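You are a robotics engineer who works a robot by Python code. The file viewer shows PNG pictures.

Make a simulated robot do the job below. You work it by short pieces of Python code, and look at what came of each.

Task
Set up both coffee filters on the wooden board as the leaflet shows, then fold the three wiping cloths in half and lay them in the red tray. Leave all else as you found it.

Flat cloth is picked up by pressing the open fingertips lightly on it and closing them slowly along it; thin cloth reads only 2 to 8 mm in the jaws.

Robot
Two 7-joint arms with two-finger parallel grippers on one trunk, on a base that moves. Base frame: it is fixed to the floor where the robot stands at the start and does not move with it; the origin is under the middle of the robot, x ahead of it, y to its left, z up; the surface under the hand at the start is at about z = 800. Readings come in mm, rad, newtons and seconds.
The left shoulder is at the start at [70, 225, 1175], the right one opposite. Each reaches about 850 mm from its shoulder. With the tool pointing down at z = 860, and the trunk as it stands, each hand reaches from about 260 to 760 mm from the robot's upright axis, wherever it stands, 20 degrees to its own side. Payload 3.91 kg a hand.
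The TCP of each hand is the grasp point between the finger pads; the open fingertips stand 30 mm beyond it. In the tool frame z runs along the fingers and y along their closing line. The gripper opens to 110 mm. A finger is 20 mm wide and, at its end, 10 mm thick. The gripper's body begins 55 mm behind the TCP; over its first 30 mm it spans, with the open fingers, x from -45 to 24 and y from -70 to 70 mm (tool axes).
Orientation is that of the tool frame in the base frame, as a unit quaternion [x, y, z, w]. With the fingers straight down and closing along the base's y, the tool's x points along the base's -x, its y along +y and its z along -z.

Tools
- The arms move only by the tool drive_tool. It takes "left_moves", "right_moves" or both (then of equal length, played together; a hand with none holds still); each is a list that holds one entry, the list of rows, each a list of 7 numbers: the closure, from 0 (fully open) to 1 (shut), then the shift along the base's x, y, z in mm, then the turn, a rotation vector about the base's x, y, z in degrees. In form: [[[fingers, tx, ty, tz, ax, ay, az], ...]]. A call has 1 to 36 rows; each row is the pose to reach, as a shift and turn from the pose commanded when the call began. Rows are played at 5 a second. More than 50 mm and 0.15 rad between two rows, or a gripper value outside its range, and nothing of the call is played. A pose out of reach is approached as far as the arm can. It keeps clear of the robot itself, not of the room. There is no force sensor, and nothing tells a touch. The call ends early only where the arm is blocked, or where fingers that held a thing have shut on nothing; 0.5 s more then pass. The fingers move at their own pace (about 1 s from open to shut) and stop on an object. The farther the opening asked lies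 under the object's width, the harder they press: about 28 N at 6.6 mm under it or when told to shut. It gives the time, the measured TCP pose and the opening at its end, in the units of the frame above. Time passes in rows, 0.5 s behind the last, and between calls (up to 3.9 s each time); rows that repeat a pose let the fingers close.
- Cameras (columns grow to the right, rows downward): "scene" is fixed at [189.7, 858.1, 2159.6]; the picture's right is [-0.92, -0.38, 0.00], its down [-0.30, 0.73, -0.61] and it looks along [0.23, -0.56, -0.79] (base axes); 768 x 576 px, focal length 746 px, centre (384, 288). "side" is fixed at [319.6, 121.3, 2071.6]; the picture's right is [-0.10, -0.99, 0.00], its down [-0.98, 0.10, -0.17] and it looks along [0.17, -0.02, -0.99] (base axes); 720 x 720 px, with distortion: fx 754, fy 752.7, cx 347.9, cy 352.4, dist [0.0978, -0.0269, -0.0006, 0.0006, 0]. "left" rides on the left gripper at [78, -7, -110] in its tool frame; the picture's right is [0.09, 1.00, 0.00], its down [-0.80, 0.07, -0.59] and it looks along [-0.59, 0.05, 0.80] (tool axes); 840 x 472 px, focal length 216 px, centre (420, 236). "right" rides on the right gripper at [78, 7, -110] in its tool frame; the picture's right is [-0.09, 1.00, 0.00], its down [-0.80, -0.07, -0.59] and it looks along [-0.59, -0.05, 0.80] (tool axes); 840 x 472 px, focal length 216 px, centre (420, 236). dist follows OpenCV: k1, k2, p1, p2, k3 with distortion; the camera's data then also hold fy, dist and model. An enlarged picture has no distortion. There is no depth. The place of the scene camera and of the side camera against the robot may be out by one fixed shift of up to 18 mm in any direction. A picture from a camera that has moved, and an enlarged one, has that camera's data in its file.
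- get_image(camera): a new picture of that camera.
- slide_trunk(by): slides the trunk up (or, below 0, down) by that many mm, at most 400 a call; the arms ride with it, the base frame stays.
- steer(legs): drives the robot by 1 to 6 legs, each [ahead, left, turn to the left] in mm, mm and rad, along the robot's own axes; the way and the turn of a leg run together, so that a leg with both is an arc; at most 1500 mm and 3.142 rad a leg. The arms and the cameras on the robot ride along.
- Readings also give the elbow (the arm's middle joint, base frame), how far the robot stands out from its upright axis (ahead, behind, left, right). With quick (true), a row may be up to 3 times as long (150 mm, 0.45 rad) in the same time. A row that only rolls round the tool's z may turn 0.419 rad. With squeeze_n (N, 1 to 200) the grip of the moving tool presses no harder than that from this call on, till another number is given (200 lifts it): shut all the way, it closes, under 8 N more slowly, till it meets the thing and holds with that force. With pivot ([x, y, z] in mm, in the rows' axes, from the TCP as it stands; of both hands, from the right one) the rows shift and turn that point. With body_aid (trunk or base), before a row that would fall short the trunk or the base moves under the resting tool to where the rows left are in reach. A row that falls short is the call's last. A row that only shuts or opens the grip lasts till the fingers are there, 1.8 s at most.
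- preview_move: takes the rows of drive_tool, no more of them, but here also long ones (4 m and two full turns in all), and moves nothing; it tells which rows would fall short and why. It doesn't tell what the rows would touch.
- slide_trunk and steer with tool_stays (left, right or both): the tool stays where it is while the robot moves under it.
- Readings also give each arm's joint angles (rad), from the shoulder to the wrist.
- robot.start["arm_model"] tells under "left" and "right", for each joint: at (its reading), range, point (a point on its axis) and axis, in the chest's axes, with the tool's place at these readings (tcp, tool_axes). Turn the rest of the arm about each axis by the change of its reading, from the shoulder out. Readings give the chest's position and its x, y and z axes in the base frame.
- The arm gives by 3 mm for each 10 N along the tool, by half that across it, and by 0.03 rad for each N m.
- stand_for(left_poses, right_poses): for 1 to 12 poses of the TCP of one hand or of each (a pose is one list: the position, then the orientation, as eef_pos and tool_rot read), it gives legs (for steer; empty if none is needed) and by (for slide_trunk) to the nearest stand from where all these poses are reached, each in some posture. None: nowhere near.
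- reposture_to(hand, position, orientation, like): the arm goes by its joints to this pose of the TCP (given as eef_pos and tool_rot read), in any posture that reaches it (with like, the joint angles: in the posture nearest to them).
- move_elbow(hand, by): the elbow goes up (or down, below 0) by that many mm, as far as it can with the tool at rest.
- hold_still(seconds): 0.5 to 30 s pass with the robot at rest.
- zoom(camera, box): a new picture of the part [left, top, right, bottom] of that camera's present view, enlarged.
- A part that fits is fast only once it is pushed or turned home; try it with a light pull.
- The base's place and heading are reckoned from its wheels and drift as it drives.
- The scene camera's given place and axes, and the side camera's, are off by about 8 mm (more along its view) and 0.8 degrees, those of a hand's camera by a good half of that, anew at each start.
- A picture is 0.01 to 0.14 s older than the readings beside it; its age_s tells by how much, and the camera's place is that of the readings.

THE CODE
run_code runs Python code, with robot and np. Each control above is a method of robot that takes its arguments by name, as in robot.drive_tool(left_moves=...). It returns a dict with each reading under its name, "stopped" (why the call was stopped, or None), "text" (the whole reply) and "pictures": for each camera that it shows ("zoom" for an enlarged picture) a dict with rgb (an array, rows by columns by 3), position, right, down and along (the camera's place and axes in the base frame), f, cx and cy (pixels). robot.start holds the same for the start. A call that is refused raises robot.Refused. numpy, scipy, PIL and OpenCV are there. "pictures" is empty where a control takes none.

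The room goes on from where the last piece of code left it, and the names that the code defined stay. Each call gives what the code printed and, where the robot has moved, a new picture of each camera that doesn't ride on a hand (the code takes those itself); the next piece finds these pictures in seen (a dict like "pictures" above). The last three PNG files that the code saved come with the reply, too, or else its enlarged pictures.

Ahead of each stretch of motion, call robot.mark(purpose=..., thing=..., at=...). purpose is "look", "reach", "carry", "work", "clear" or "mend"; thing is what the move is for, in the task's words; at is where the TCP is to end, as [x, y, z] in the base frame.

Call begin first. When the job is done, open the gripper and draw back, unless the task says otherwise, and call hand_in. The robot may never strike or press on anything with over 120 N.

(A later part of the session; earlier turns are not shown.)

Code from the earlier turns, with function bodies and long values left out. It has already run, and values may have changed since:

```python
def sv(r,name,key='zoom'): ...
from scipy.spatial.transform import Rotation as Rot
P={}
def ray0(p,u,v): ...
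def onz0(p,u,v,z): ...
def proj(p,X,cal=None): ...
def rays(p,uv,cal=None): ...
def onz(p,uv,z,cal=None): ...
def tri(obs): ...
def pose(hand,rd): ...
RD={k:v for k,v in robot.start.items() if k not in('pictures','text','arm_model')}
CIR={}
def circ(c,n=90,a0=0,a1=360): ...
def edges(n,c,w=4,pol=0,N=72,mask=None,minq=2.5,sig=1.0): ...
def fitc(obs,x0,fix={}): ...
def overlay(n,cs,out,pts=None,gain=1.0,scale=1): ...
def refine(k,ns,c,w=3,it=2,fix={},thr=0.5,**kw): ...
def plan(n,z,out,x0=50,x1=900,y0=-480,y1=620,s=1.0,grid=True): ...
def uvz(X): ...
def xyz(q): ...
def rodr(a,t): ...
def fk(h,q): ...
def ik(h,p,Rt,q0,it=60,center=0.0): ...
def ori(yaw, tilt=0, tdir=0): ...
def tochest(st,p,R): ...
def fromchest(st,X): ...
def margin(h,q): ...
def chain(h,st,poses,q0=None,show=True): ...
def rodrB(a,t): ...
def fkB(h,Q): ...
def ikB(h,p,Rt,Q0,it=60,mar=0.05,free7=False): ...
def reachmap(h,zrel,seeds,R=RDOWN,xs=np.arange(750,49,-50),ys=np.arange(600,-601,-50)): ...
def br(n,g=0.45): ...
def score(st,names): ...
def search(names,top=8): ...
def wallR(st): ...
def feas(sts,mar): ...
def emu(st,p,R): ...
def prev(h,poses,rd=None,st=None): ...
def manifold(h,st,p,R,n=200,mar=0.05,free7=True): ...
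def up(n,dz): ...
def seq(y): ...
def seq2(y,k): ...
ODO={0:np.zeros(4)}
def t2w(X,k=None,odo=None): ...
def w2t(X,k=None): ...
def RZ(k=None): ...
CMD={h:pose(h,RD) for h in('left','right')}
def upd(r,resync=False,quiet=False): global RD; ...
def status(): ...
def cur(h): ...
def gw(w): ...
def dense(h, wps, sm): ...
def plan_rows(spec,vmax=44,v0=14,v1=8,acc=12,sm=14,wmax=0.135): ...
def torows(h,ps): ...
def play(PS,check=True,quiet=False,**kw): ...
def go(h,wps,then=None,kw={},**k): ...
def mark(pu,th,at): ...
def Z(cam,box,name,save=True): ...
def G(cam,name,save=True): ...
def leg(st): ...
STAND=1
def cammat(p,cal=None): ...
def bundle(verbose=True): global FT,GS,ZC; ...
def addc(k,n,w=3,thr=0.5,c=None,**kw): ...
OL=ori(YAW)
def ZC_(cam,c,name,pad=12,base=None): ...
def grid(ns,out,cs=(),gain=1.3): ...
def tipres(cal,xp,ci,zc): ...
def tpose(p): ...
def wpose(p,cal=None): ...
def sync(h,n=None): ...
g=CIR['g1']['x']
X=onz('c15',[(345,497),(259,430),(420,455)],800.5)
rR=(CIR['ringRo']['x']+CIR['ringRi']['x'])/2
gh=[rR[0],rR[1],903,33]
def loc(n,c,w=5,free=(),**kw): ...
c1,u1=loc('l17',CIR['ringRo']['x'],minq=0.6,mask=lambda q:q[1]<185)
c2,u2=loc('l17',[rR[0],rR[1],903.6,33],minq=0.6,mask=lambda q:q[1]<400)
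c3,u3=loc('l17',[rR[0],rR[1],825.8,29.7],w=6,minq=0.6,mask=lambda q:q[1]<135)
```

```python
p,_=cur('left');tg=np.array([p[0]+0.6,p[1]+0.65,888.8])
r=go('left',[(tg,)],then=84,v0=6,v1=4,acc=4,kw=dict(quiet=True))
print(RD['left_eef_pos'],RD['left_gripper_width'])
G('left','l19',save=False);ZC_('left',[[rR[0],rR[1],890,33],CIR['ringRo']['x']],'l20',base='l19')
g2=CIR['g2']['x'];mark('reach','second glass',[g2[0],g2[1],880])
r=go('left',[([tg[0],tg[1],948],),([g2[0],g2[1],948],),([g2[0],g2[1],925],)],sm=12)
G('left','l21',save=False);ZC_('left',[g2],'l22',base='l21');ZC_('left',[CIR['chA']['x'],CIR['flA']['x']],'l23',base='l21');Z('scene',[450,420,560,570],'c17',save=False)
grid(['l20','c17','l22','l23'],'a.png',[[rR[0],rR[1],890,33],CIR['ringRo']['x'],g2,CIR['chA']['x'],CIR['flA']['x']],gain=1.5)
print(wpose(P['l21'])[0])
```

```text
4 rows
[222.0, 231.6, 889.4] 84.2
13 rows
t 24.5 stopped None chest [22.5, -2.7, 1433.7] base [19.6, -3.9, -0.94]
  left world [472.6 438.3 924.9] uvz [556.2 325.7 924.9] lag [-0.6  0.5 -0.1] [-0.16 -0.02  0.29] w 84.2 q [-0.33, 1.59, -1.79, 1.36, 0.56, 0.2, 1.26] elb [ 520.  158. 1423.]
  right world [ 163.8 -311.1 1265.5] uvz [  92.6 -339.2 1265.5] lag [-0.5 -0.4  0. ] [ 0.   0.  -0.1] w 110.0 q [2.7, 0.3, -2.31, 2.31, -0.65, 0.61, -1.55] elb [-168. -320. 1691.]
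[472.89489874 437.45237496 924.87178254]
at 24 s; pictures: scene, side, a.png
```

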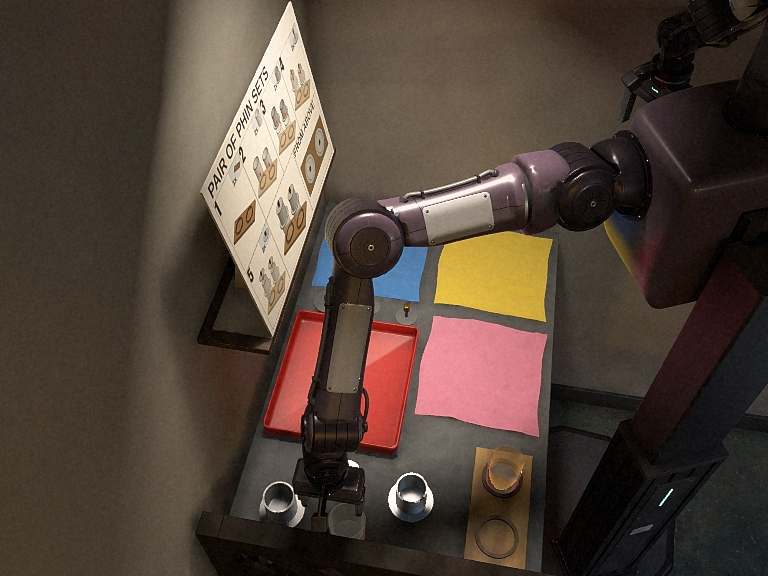

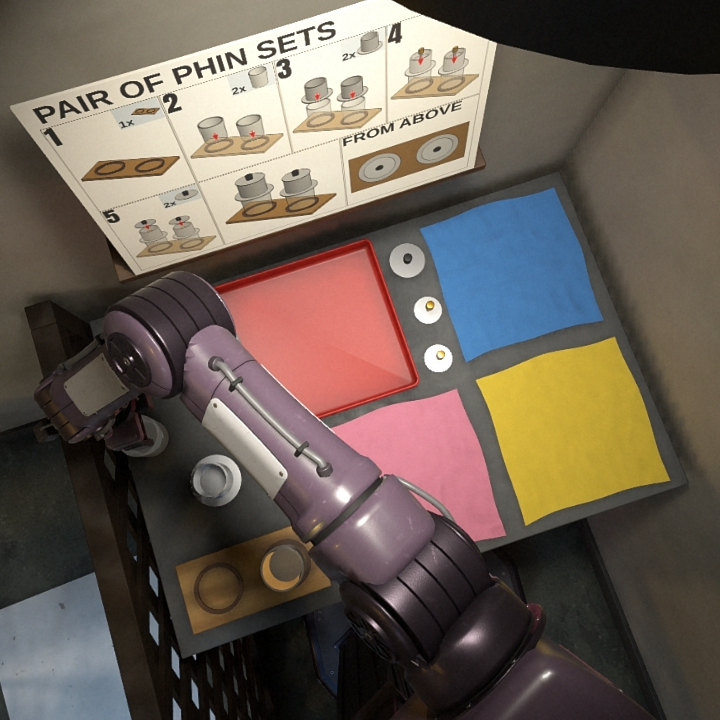

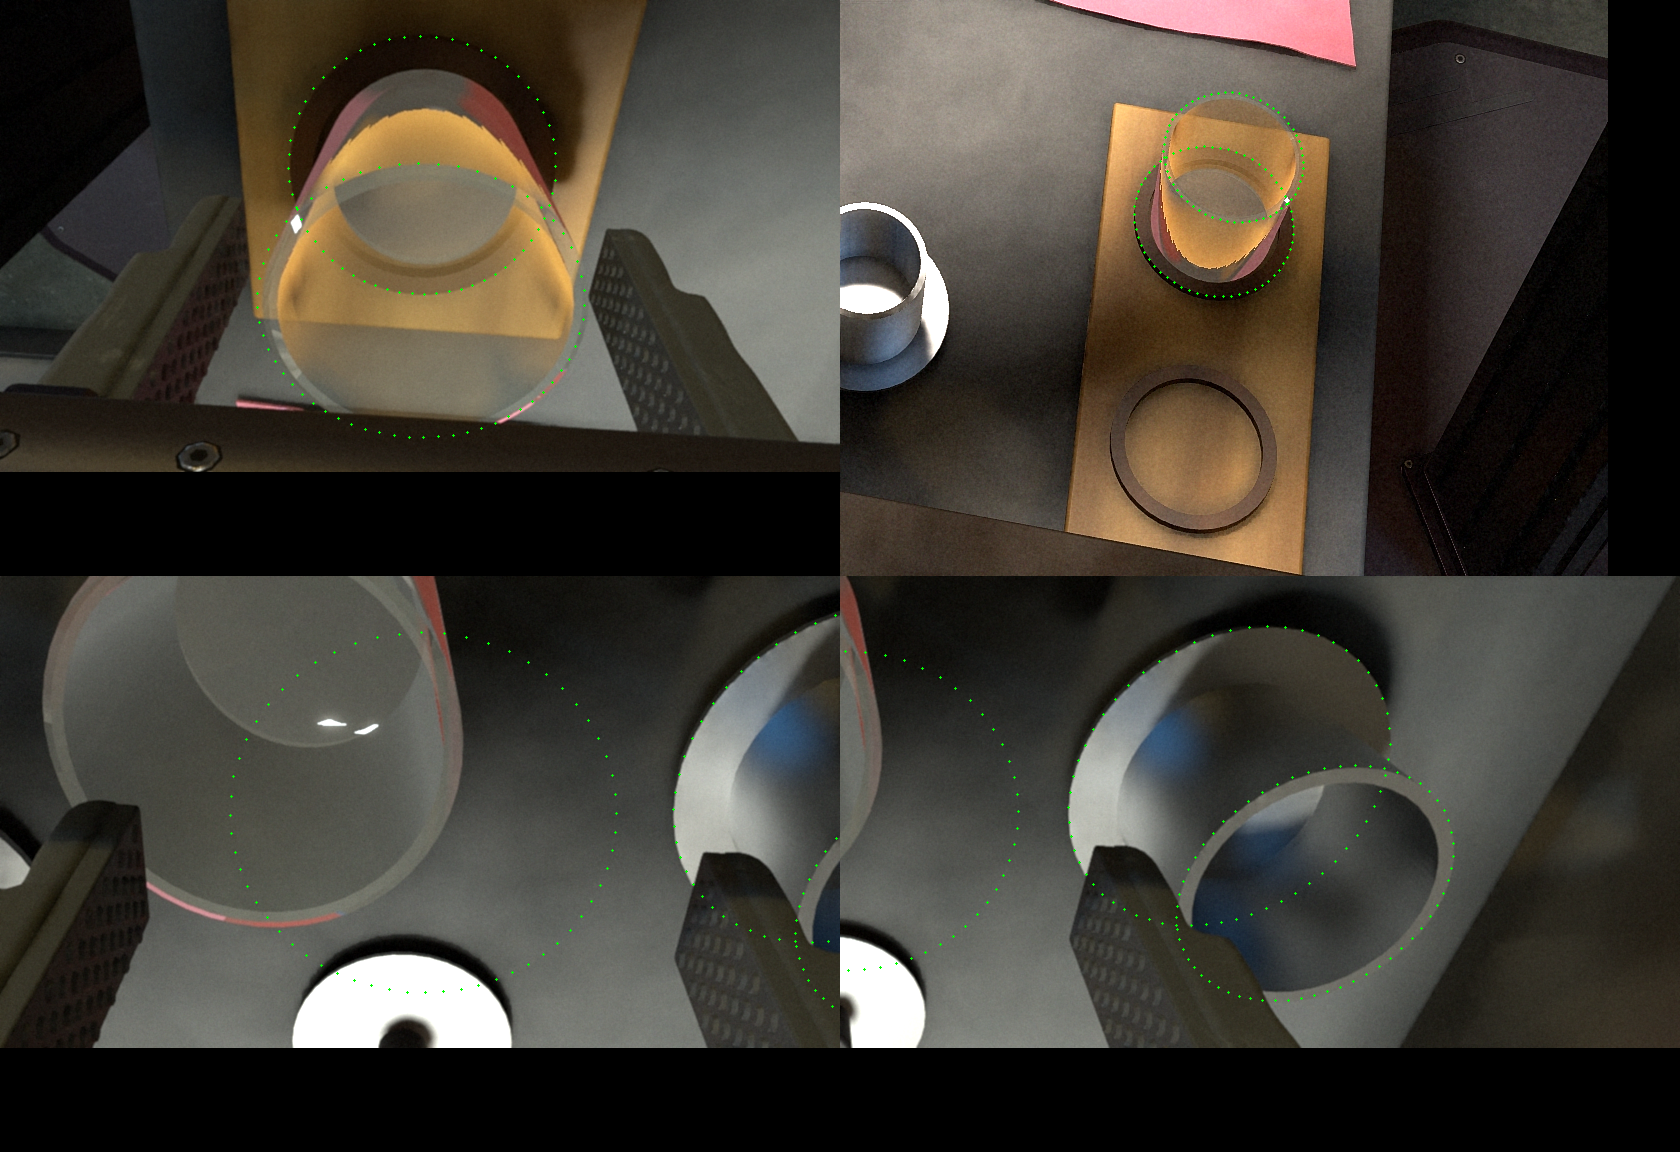

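```python
Z('left',[310,90,490,260],'l24',save=False);Z('scene',[250,430,450,560],'c18',save=False)
o=[('l22',np.array([(43,125),(463,170),(275,351),(180,325),(400,295)],float))]
c,e=fitc(o,[450,445,877.5,33],{3:33});print(c.round(1),e)
c,u=loc('l24',c,w=4,free=(2,),minq=0.6);g2n=c;print('uv',uvz(c[:3]).round(1),'was',uvz(g2[:3]).round(1))
for k in('lidA','chB','flB'): loc('c18',CIR[k]['x'])
loc('l23',CIR['flA']['x']);loc('l23',CIR['chA']['x'],free=(2,))
cs=[g2n,[g2n[0],g2n[1],800,29.7]]+[CIR[k]['x'] for k in('lidA','chB','chA')]
grid(['l24','c18','l21'],'a.png',cs,gain=1.5)
```

```text
[442.7 445.1 877.5  33. ] 0.5242308509570952
l24 [442.91 444.69 878.35  33.  ] 62 med 0.05
uv [528.7 338.3 878.3] was [556.7 325.1 876.4]
c18 [497.29 341.38 805.28  31.1 ] 14 med 0.15
c18 [361.76 340.1  864.13  29.  ] 62 med 0.08
c18 [361.65 340.06 807.9   42.03] 56 med 0.09
l23 [576.59 448.23 806.97  41.96] 40 med 0.09
l23 [576.35 448.21 863.94  28.98] 35 med 0.05
at 24 s; pictures: a.png
```

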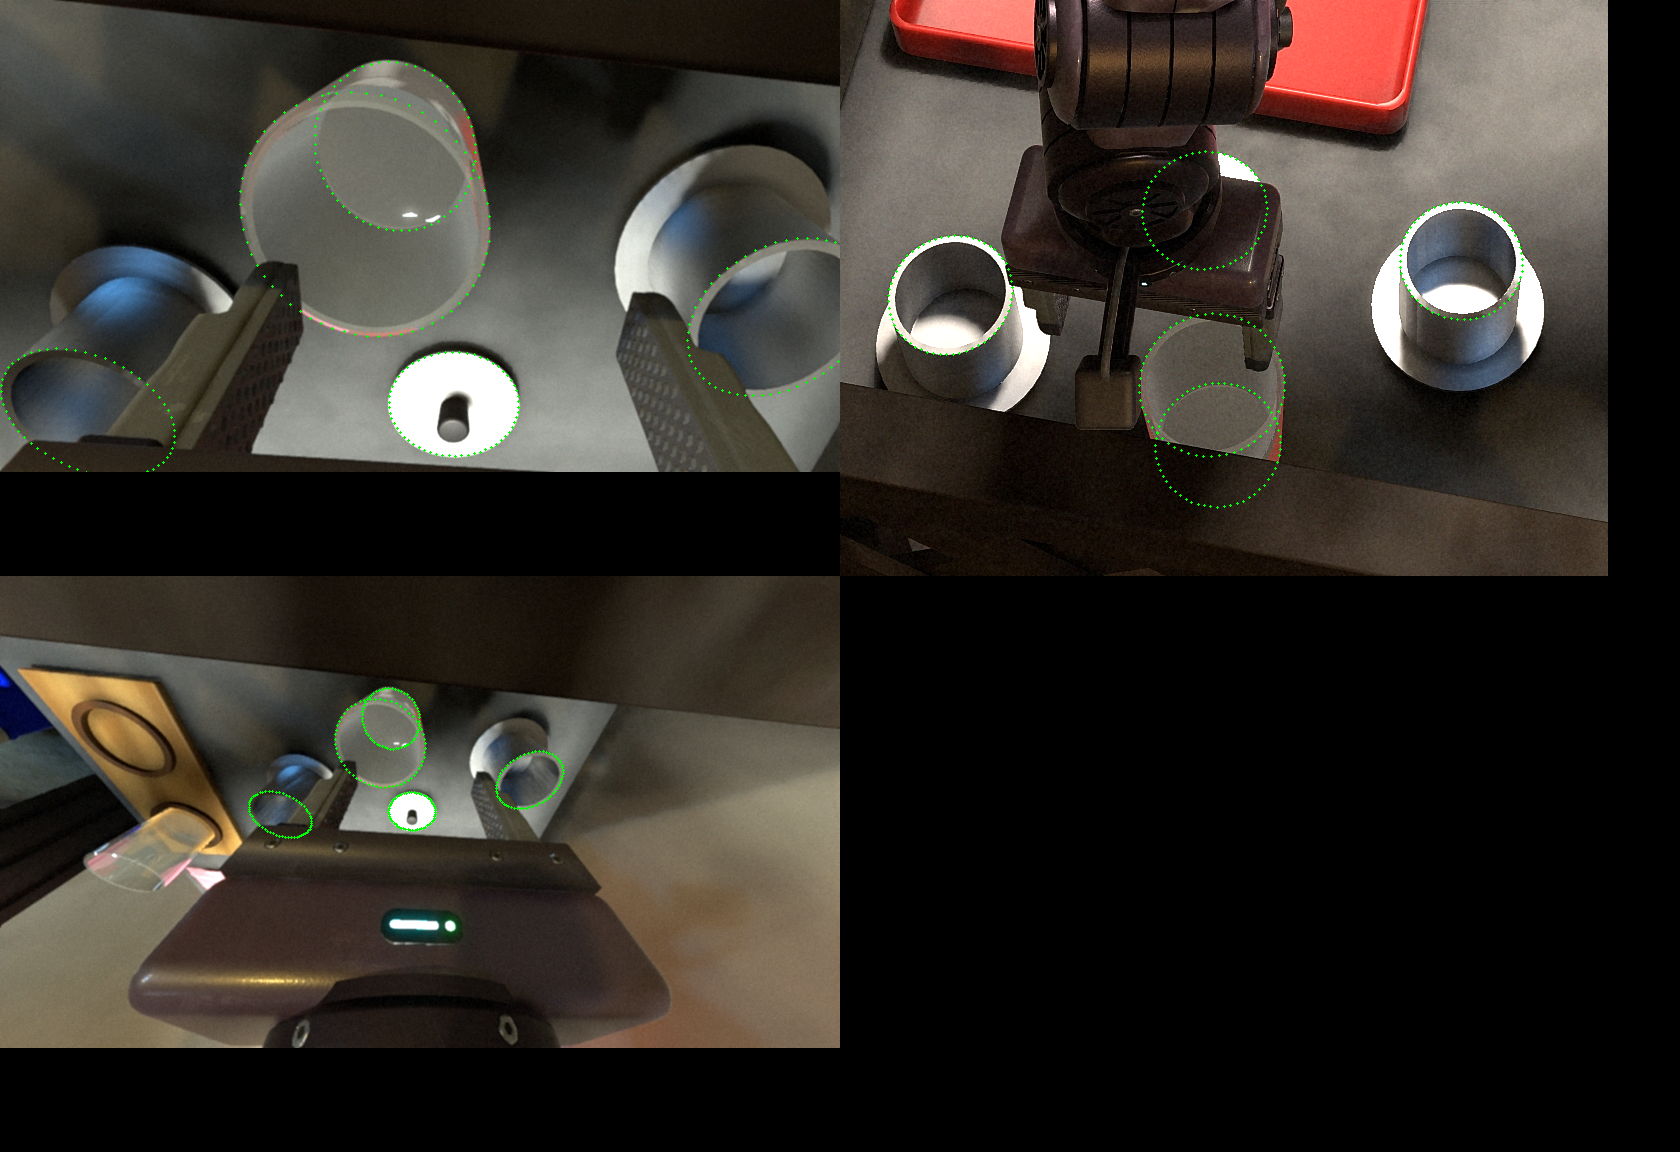

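```python
sync('left','l21')
mark('reach','second glass',[g2n[0],g2n[1],879])
r=go('left',[([g2n[0],g2n[1],921],),([g2n[0],g2n[1],879],)],then=0,sm=5,vmax=22,kw=dict(squeeze_n=20))
G('left','l25',save=False);ZC_('left',[g2n,[g2n[0],g2n[1],800,30]],'l26',base='l25')
c,u=loc('l26',g2n,minq=0.6,mask=lambda q:q[1]<380);tG=wpose(P['l25'])[0];print(tG,(c[:3]-tG).round(1))
grid(['l26','l25'],'a.png',[c,CIR['ringLo']['x'],CIR['chB']['x']])
```

```text
sync left [-0.2 -0.4 -0.1] [-0.09 -0.04  0.25]
6 rows
t 27.6 stopped None chest [22.3, -2.8, 1433.7] base [19.6, -3.9, -0.94]
  left world [442.5 445.6 879.5] uvz [528.5 339.3 879.5] lag [-0.4  0.9  0.5] [ 0.1  -0.13  0.04] w 65.0 q [-0.35, 1.43, -1.79, 1.23, 0.58, 0.15, 1.28] elb [ 507.  171. 1378.]
  right world [ 163.8 -311.1 1265.5] uvz [  92.6 -339.2 1265.5] lag [-0.5 -0.4  0. ] [ 0.   0.  -0.1] w 110.0 q [2.7, 0.3, -2.31, 2.31, -0.65, 0.61, -1.55] elb [-168. -319. 1691.]
l26 [442.78 445.01 878.35  33.  ] 27 med 0.04
[442.77904275 444.74542279 879.50940081] [-0.   0.3 -1.2]
at 28 s; pictures: scene, side, a.png
```

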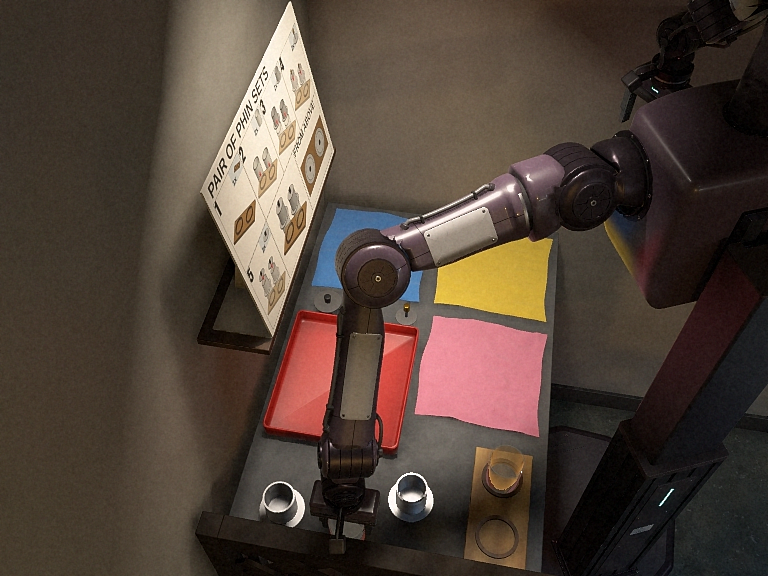

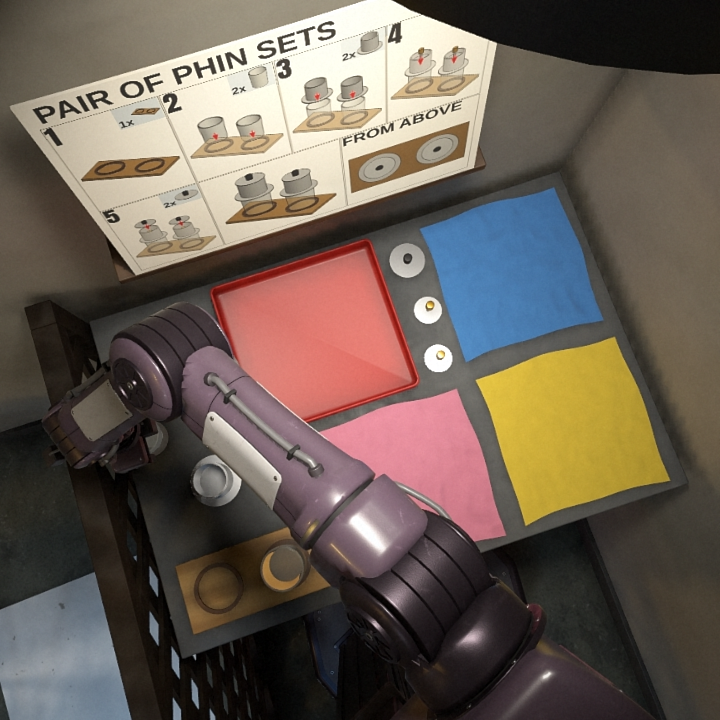

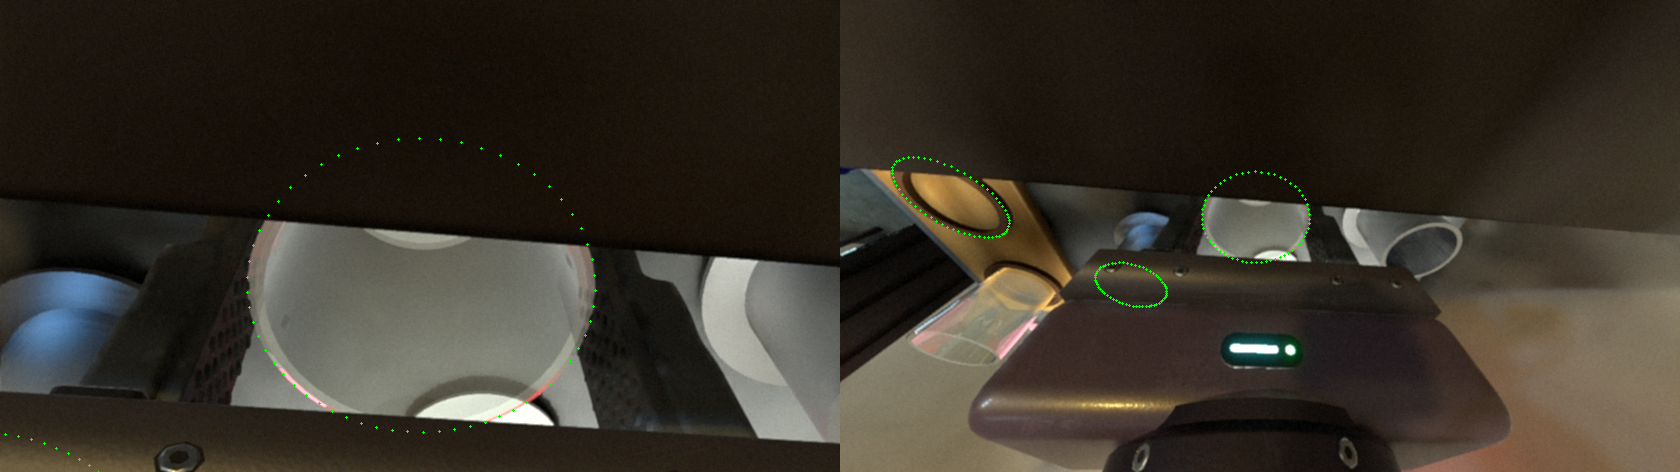

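```python
rL=np.array([192.25,345.9,815.5,39.3])
mark('carry','second glass',[rL[0],rL[1],890])
r=go('left',[([g2n[0],g2n[1],925],),(xyz([390,335,925]),),([rL[0],rL[1],925],),([rL[0],rL[1],903],)],sm=12,vmax=38)
G('left','l27',save=False);t=wpose(P['l27'])[0];print(t);gh=[t[0],t[1],t[2]-1.2,33];ZC_('left',[gh,rL],'l28',base='l27')
c1,u1=loc('l28',rL,minq=0.6,mask=lambda q:q[1]<185)
c2,u2=loc('l28',gh,minq=0.6,mask=lambda q:q[1]<400)
c3,u3=loc('l28',[t[0],t[1],t[2]-79.3,29.7],w=6,minq=0.6,mask=lambda q:q[1]<135)
overlay('l28',[c1,c2,c3],'a.png',pts=np.vstack([u1,u2,u3]),gain=1.8,scale=1.3);pass
```

```text
12 rows
t 30.4 stopped None chest [21.3, -2.8, 1433.0] base [19.6, -3.9, -0.94]
  left world [192.2 346.9 903.8] uvz [262.8 297.1 903.8] lag [0.  1.  0.8] [-0.09  0.18 -0.03] w 65.0 q [-0.44, 1.23, -1.95, 1.77, 0.91, -0.43, 0.83] elb [ 478.  192. 1330.]
  right world [ 163.9 -311.  1265.5] uvz [  92.7 -339.1 1265.5] lag [-0.4 -0.3  0. ] [ 0.   0.  -0.1] w 110.0 q [2.7, 0.29, -2.3, 2.31, -0.65, 0.62, -1.55] elb [-167. -319. 1691.]
[192.53253366 346.01249913 903.76038461]
l28 [192.37 345.97 815.5   39.3 ] 30 med 0.19
l28 [192.54 346.11 902.56  33.  ] 46 med 0.04
l28 [192.28 346.36 824.46  29.7 ] 24 med 0.07
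at 30 s; pictures: scene, side, a.png
```

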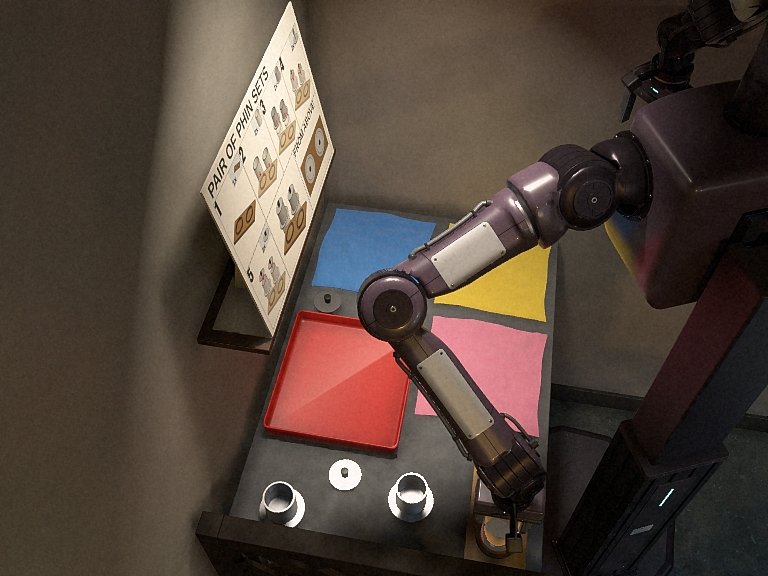

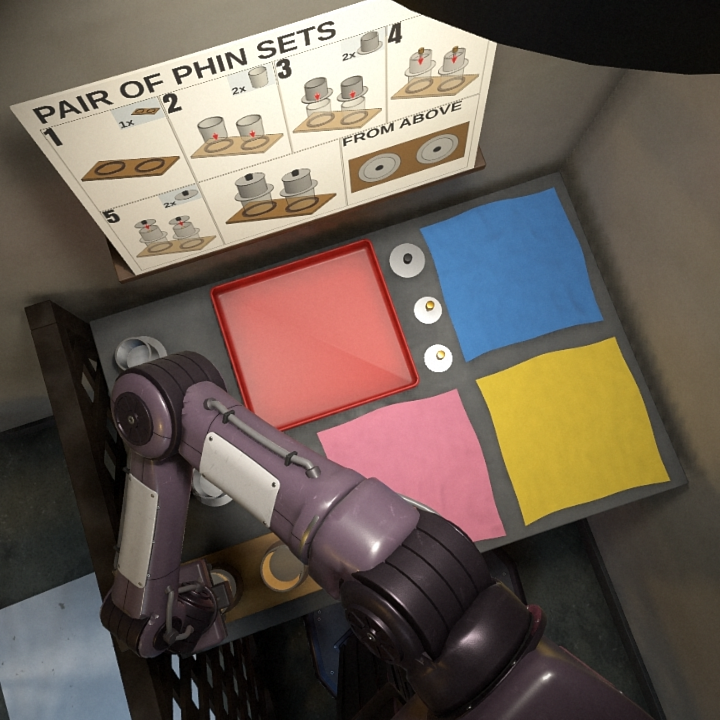

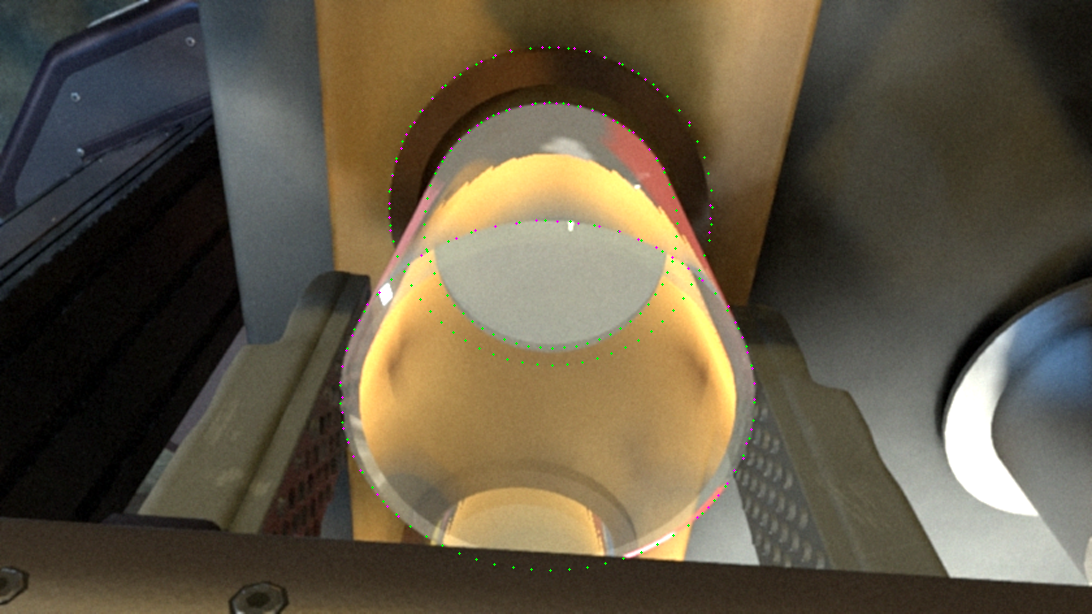

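```python
GR,u=loc('l20',[rR[0],rR[1],889.5,33],free=(2,),minq=0.6,mask=lambda q:q[1]<400)
p,_=cur('left');tg=np.array([p[0],p[1]-0.3,GR[2]-0.3])
r=go('left',[(tg,)],then=84,v0=6,v1=4,acc=4,kw=dict(quiet=True))
G('left','l29',save=False);ZC_('left',[[rL[0],rL[1],890,33],rL],'l30',base='l29')
GL,u=loc('l30',[rL[0],rL[1],889.5,33],free=(2,),minq=0.6,mask=lambda q:q[1]<400)
b=CIR['chB']['x'];mark('reach','filter chamber',[b[0],b[1],866])
r=go('left',[([tg[0],tg[1],942],),([b[0],b[1],938],None,80),([b[0],b[1],912],)],sm=12)
G('left','l31',save=False);ZC_('left',[b,CIR['flB']['x']],'l32',base='l31');Z('scene',[450,420,560,570],'c19',save=False)
cb,u=loc('l32',b,free=(2,));fb,u=loc('l32',CIR['flB']['x'])
print(wpose(P['l31'])[0])
grid(['l30','c19','l32','l31'],'a.png',[GR,GL,cb,fb],gain=1.4)
```

```text
l20 [217.7  234.89 890.02  33.  ] 40 med 0.04
4 rows
l30 [193.07 346.25 890.05  33.  ] 51 med 0.03
10 rows
t 34.2 stopped None chest [21.9, -3.2, 1433.1] base [19.5, -3.9, -0.94]
  left world [361.8 340.5 912.8] uvz [426.9 254.2 912.8] lag [0.  0.5 0.8] [ 0.26 -0.11 -0.12] w 80.9 q [-0.28, 1.62, -1.77, 1.81, 0.49, -0.17, 1.04] elb [ 522.  155. 1429.]
  right world [ 163.7 -311.2 1265.5] uvz [  92.5 -339.2 1265.5] lag [-0.6 -0.5  0. ] [ 0.   0.  -0.1] w 110.0 q [2.7, 0.3, -2.31, 2.31, -0.65, 0.61, -1.55] elb [-168. -319. 1691.]
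l32 [362.12 339.61 863.98  29.  ] 64 med 0.05
l32 [361.91 339.77 807.9   42.03] 46 med 0.06
[362.17017556 339.72830634 912.76645871]
at 34 s; pictures: scene, side, a.png
```

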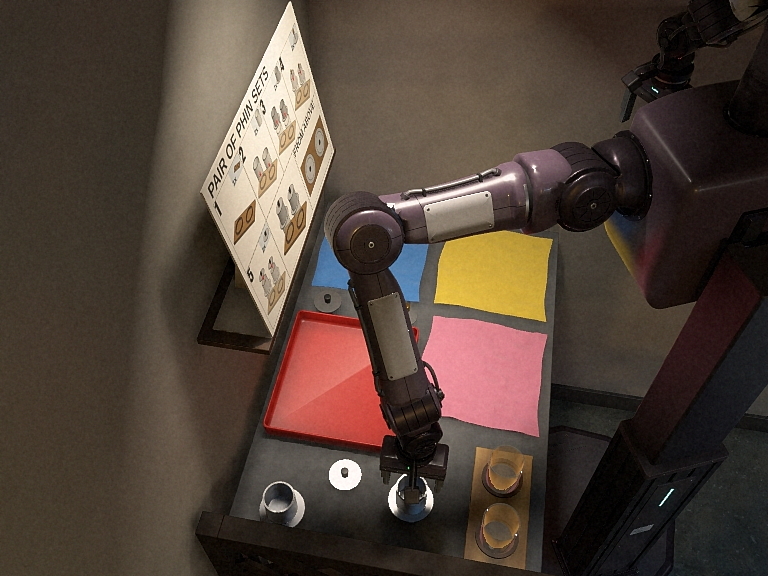

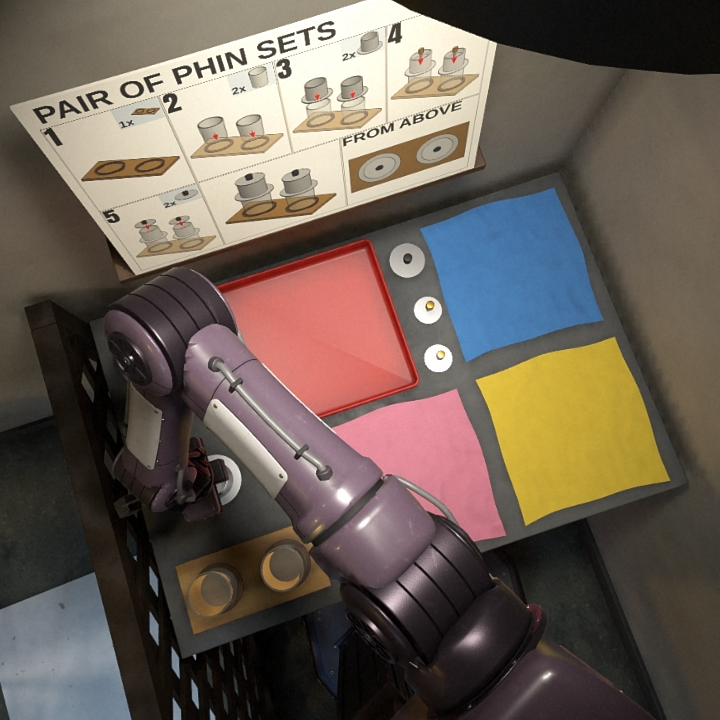

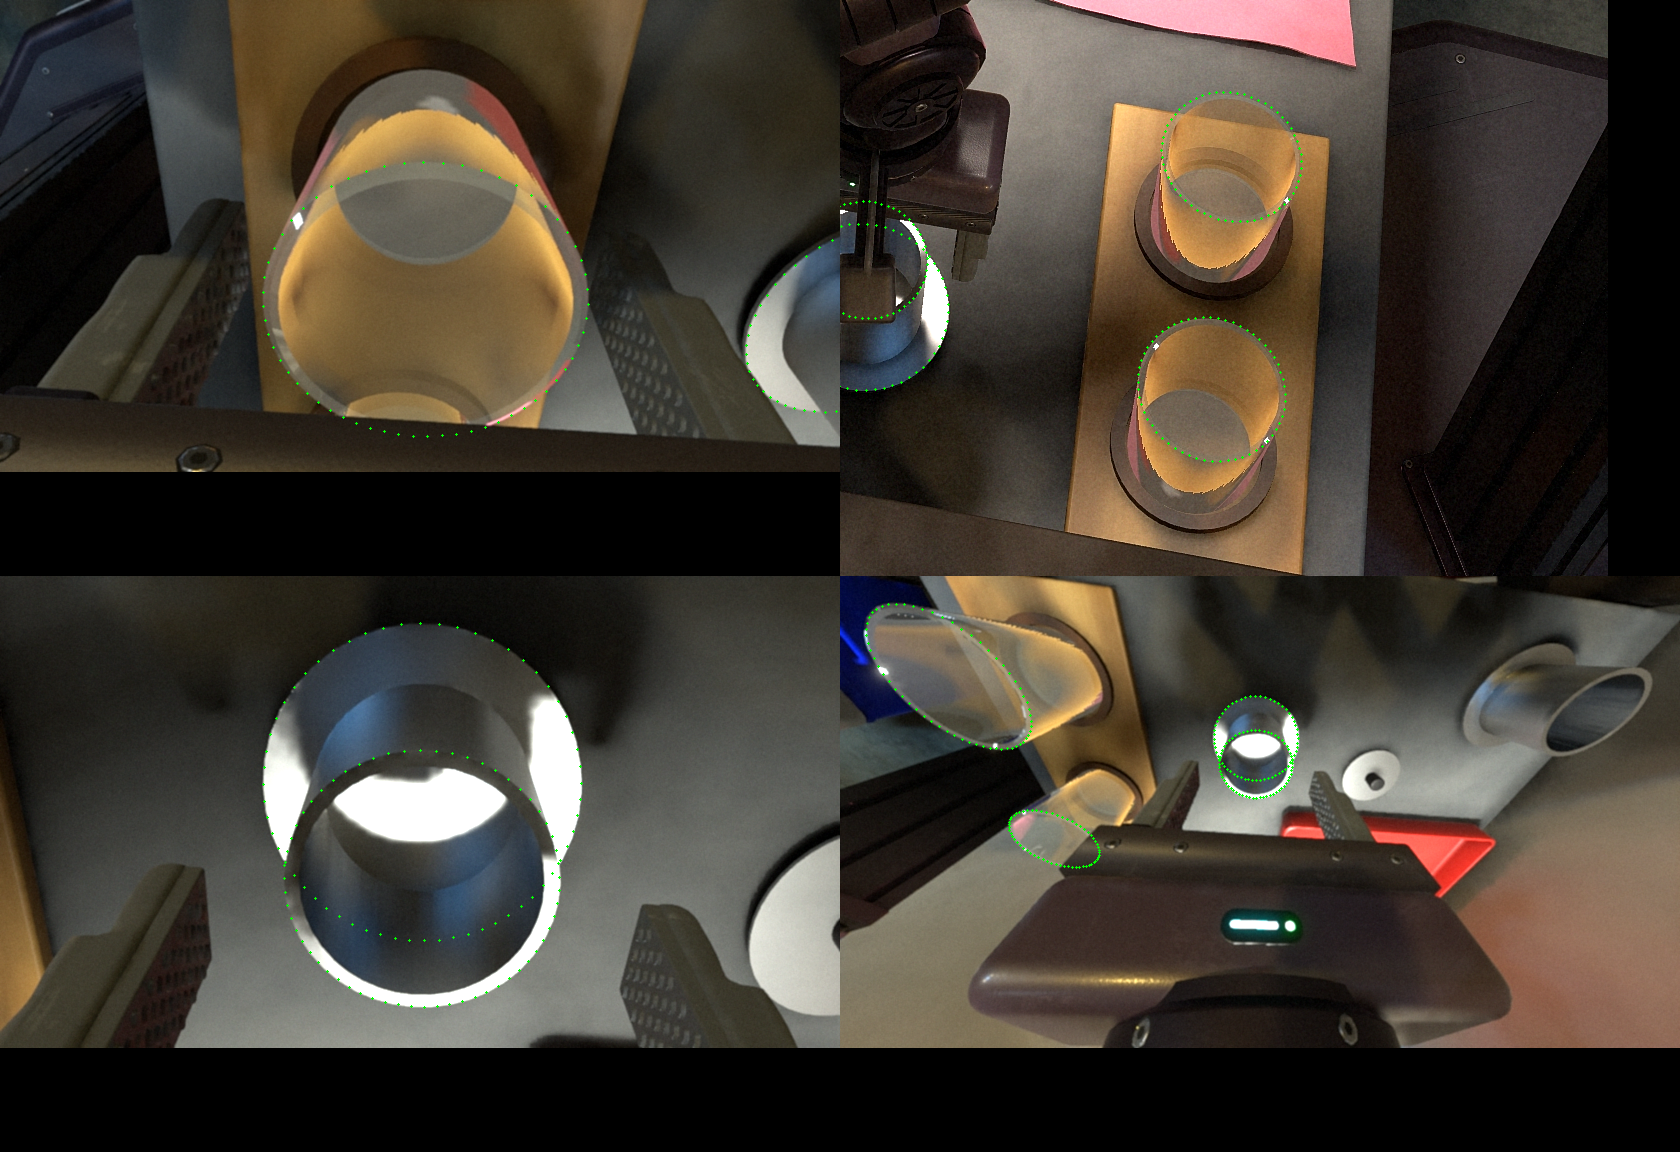

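```python
sync('left','l31')
r=go('left',[([cb[0],cb[1],864],None,76)],then=0,sm=5,vmax=24,kw=dict(squeeze_n=15,quiet=True))
w=RD['left_gripper_width'];print(w)
G('left','l33',save=False);ZC_('left',[cb,fb],'l34',base='l33');tg=wpose(P['l33'])[0]
c,u=loc('l34',cb,mask=lambda q:q[1]<400);f,u=loc('l34',fb,mask=lambda q:q[1]<200);print('in hand',(c[:3]-tg).round(1),(f[:3]-tg).round(1));dzr=c[2]-tg[2];dzf=f[2]-tg[2]
if 54<w<60:
    mark('carry','filter chamber',[GR[0],GR[1],948])
    r=go('left',[([cb[0]-8,cb[1]-5,980],),([GR[0],GR[1],980],),([GR[0],GR[1],963],)],sm=12,vmax=38)
    G('left','l35',save=False);t=wpose(P['l35'])[0];print(t);ch=[t[0],t[1],t[2]+dzr,29];fh=[t[0],t[1],t[2]+dzf,42];ZC_('left',[ch,fh,rR],'l36',base='l35');Z('scene',[460,400,560,520],'c20',save=False)
    c2,u2=loc('l36',ch,mask=lambda q:q[1]<400);c3,u3=loc('l36',fh,mask=lambda q:q[1]<230)
    grid(['l36','c20'],'a.png',[GR,c2,c3,rR],gain=1.5)
```

```text
sync left [ 0.4 -0.3  0.8] [ 0.26 -0.08 -0.08]
5 rows
56.9
l34 [362.4  338.52 863.98  29.  ] 37 med 0.08
l34 [362.12 338.95 807.9   42.03] 33 med 0.05
in hand [ 0.4 -0.9 -0.1] [  0.1  -0.5 -56.1]
11 rows
t 39.3 stopped None chest [21.4, -3.4, 1433.3] base [19.6, -3.9, -0.94]
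  left world [217.1 235.8 962.6] uvz [263.  183.2 962.6] lag [-0.6  0.9 -0.4] [-0.01  0.13  0.12] w 56.9 q [-0.32, 1.46, -1.9, 2.23, 0.83, -0.6, 0.64] elb [ 510.  169. 1386.]
  right world [ 163.8 -311.1 1265.4] uvz [  92.6 -339.2 1265.4] lag [-0.5 -0.4 -0.1] [ 0.   0.  -0.1] w 110.0 q [2.7, 0.29, -2.3, 2.31, -0.65, 0.61, -1.55] elb [-167. -319. 1691.]
[217.40589474 235.01727923 962.64335701]
l36 [217.69 234.07 962.59  29.  ] 36 med 0.07
l36 [217.5  234.36 906.5   42.  ] 32 med 0.13
at 39 s; pictures: scene, side, a.png
```

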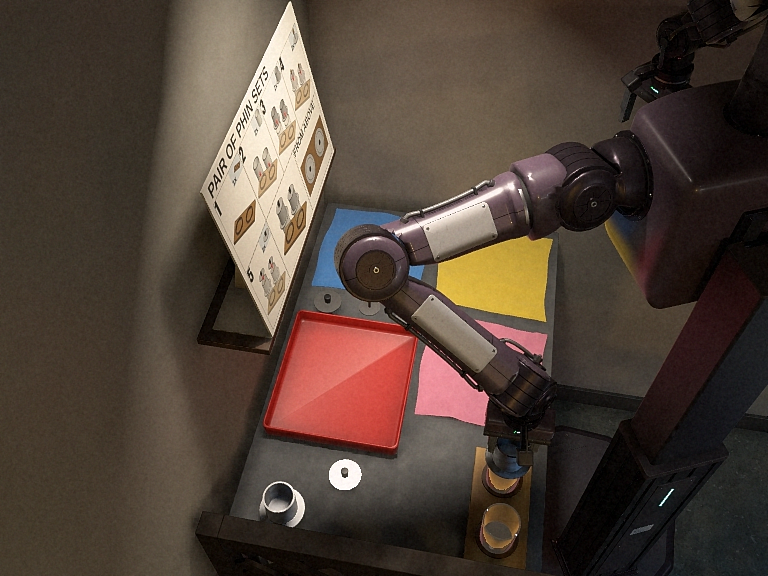

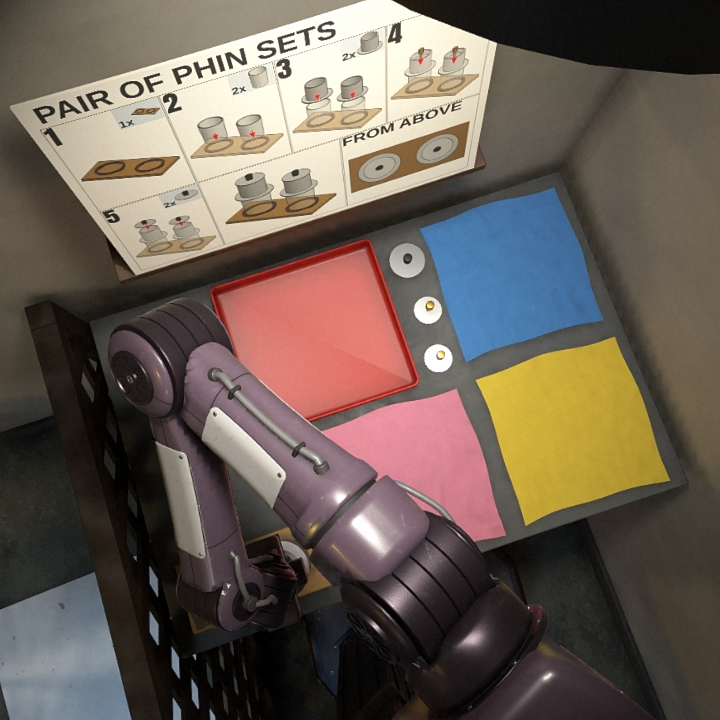

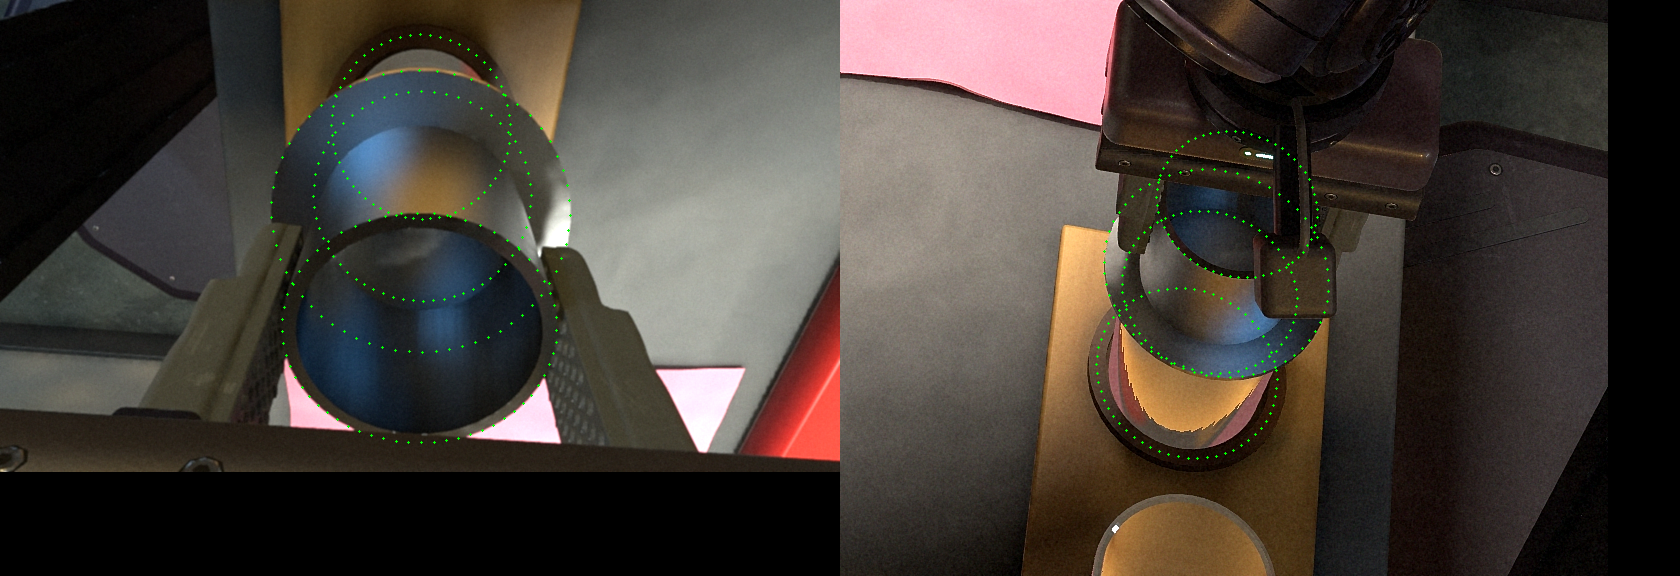

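```python
p,_=cur('left');tg=np.array([p[0]+0.2,p[1]+0.5,947.4])
r=go('left',[(tg,)],then=76,v0=6,v1=4,acc=4,kw=dict(quiet=True))
G('left','l37',save=False);ch=[GR[0],GR[1],948,29];fh=[GR[0],GR[1],892,42];ZC_('left',[ch,fh,rR],'l38',base='l37');print(wpose(P['l37'])[0])
CR,u=loc('l38',ch,free=(2,),mask=lambda q:q[1]<420);FR,u=loc('l38',fh,free=(2,),mask=lambda q:q[1]<230)
def stnow():
    c=t2w(RD['chest position']);ax=RD['chest axes'];th=np.degrees(np.arctan2(ax[0][1],ax[0][0]))+ODO[STAND][2]
    b=c-Rot.from_euler('z',th,degrees=True).apply([4.2,1.6,0]);return [b[0],b[1],th,c[2]-1174.6+2.6]
def boxd(W,lo,hi): return np.linalg.norm(np.maximum(0,np.maximum(np.array(lo)-W,W-np.array(hi))),axis=-1)
def clear(h,poses,st=None,q=None):
    st=stnow() if st is None else st;q=np.array(RD[h+'_joint angles']) if q is None else q
    for p,R,*_ in poses:
        p2,R2=tochest(st,p,R);Q,e,pts=ikB(h,p2,R2,q[None],it=25,mar=0.03);q=Q[0];W=uvz(fromchest(st,pts[0]))
        seg=np.vstack([np.linspace(W[3],W[4],12),np.linspace(W[4],W[5],3)]);rad=np.r_[75,65,np.full(9,48),58,58,55,50]
        print(uvz(p).round(0),'err %.0f shelf %.0f wall %.0f'%(e[0],(boxd(seg,[657,-231,1205],[760,228,1530])-rad).min(),(seg[:,1]-rad+486).min()),'elb',W[3].round(0),'j5',W[4].round(0),q.round(2))
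    return q
a=CIR['chA']['x'];a[2]=864
wps=[([tg[0],tg[1],992],),(xyz([340,235,992]),),(xyz([600,313,922]),),([a[0],a[1],920],),([a[0],a[1],908],)]
PS=plan_rows({'left':wps},sm=12);_=clear('left',PS['left'][2::2]+[(np.array([a[0],a[1],868]),OL)])
grid(['l38'],'a.png',[CR,FR])
```

```text
4 rows
[218.17987479 235.86329203 947.25451436]
l38 [218.33 234.9  948.69  29.  ] 54 med 0.05
l38 [218.11 235.1  892.75  42.  ] 32 med 0.09
[291. 201. 992.] err 0 shelf 63 wall 571 elb [ 519.  160. 1432.] j5 [ 312.  228. 1248.] [-0.34  1.62 -1.93  2.28  0.81 -0.49  0.67]
[365. 242. 985.] err 0 shelf 59 wall 559 elb [ 523.  148. 1470.] j5 [ 379.  255. 1248.] [-0.31  1.75 -1.9   2.12  0.66 -0.27  0.87]
[445. 266. 964.] err 0 shelf 59 wall 557 elb [ 523.  146. 1476.] j5 [ 449.  269. 1229.] [-0.26  1.77 -1.84  1.89  0.52 -0.08  1.03]
[525. 290. 942.] err 0 shelf 60 wall 562 elb [ 522.  151. 1458.] j5 [ 516.  286. 1207.] [-0.23  1.71 -1.8   1.6   0.46  0.11  1.16]
[597. 311. 924.] err 0 shelf 55 wall 569 elb [ 520.  158. 1425.] j5 [ 575.  304. 1185.] [-0.21  1.6  -1.79  1.27  0.44  0.3   1.27]
[647. 313. 919.] err 0 shelf 30 wall 572 elb [ 517.  161. 1403.] j5 [ 616.  305. 1177.] [-0.19  1.53 -1.76  1.05  0.42  0.44  1.34]
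[660. 313. 908.] err 0 shelf 25 wall 574 elb [ 514.  163. 1385.] j5 [ 625.  305. 1164.] [-0.19  1.47 -1.76  0.94  0.42  0.48  1.37]
[660. 313. 868.] err 0 shelf 35 wall 578 elb [ 498.  167. 1338.] j5 [ 623.  307. 1123.] [-0.21  1.3  -1.74  0.73  0.43  0.52  1.41]
at 41 s; pictures: scene, side, a.png
```

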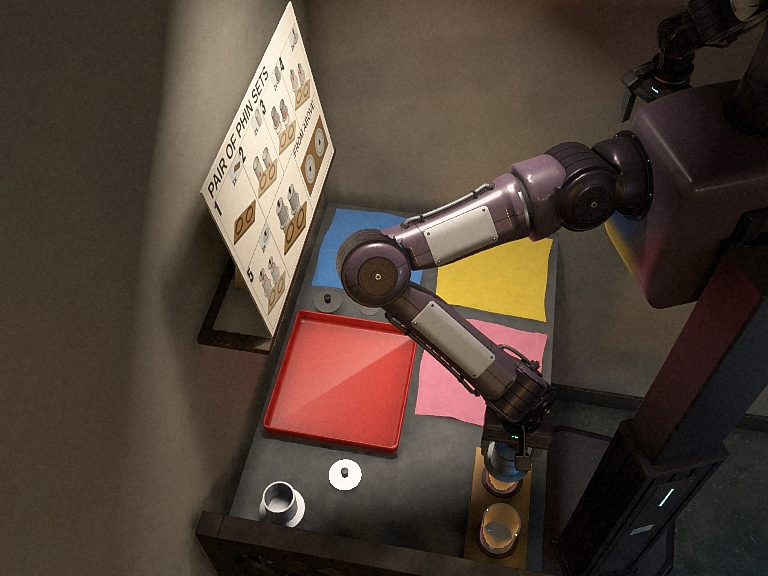

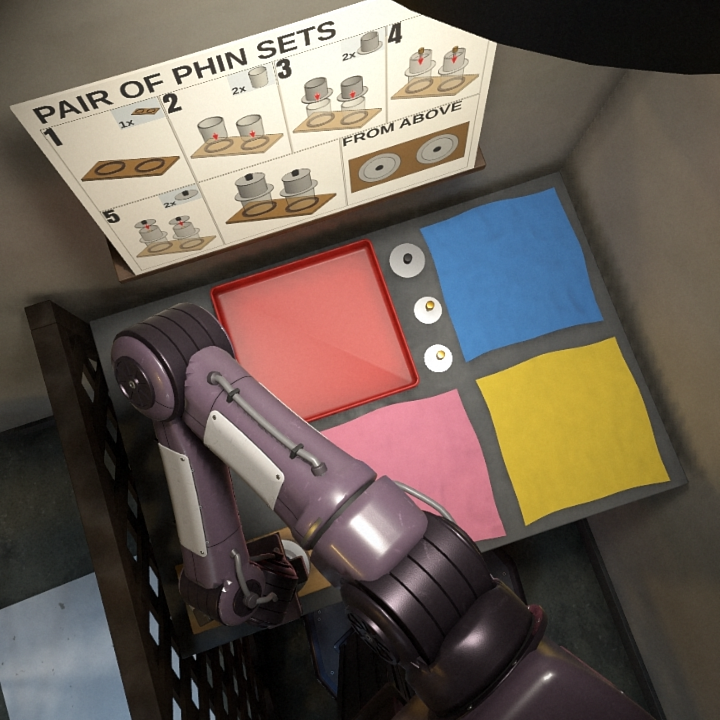

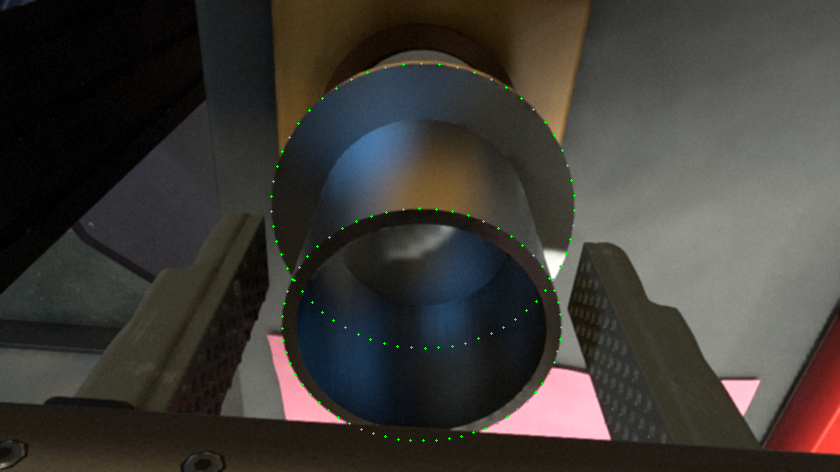

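```python
mark('reach','second filter chamber',[a[0],a[1],868])
wps=[([tg[0],tg[1],994],),(xyz([340,235,994]),),(xyz([590,316,916]),),([a[0],a[1],906],)]
r=go('left',wps,sm=12)
G('left','l39',save=False);ZC_('left',[a,CIR['flA']['x']],'l40',base='l39');Z('scene',[200,330,440,560],'c21',save=False)
ca,u=loc('l40',a,free=(2,));fa,u=loc('l40',CIR['flA']['x'])
print(wpose(P['l39'])[0]);_=clear('left',[cur('left'),(np.array([a[0],a[1],868]),OL)])
grid(['l40','c21'],'a.png',[ca,fa],gain=1.4)
```

```text
15 rows
t 44.0 stopped None chest [22.8, -2.8, 1433.3] base [19.6, -3.9, -0.94]
  left world [575.8 449.2 905.3] uvz [659.4 313.9 905.3] lag [-0.7  0.8 -0.7] [-0.26  0.19  0.12] w 75.9 q [-0.24, 1.46, -1.71, 0.94, 0.43, 0.48, 1.37] elb [ 513.  162. 1384.]
  right world [ 163.7 -311.1 1265.5] uvz [  92.5 -339.1 1265.5] lag [-0.6 -0.4  0. ] [ 0.   0.  -0.1] w 110.0 q [2.7, 0.3, -2.31, 2.31, -0.65, 0.61, -1.55] elb [-168. -319. 1691.]
l40 [576.73 448.22 864.36  28.98] 55 med 0.04
l40 [576.77 448.31 806.97  41.96] 43 med 0.08
[576.16788136 448.27665163 905.46527443]
[660. 313. 906.] err 0 shelf 25 wall 575 elb [ 514.  164. 1385.] j5 [ 625.  305. 1162.] [-0.23  1.46 -1.71  0.94  0.41  0.48  1.35]
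[660. 313. 868.] err 0 shelf 34 wall 579 elb [ 500.  168. 1341.] j5 [ 623.  306. 1123.] [-0.23  1.31 -1.69  0.75  0.4   0.52  1.38]
at 44 s; pictures: scene, side, a.png
```

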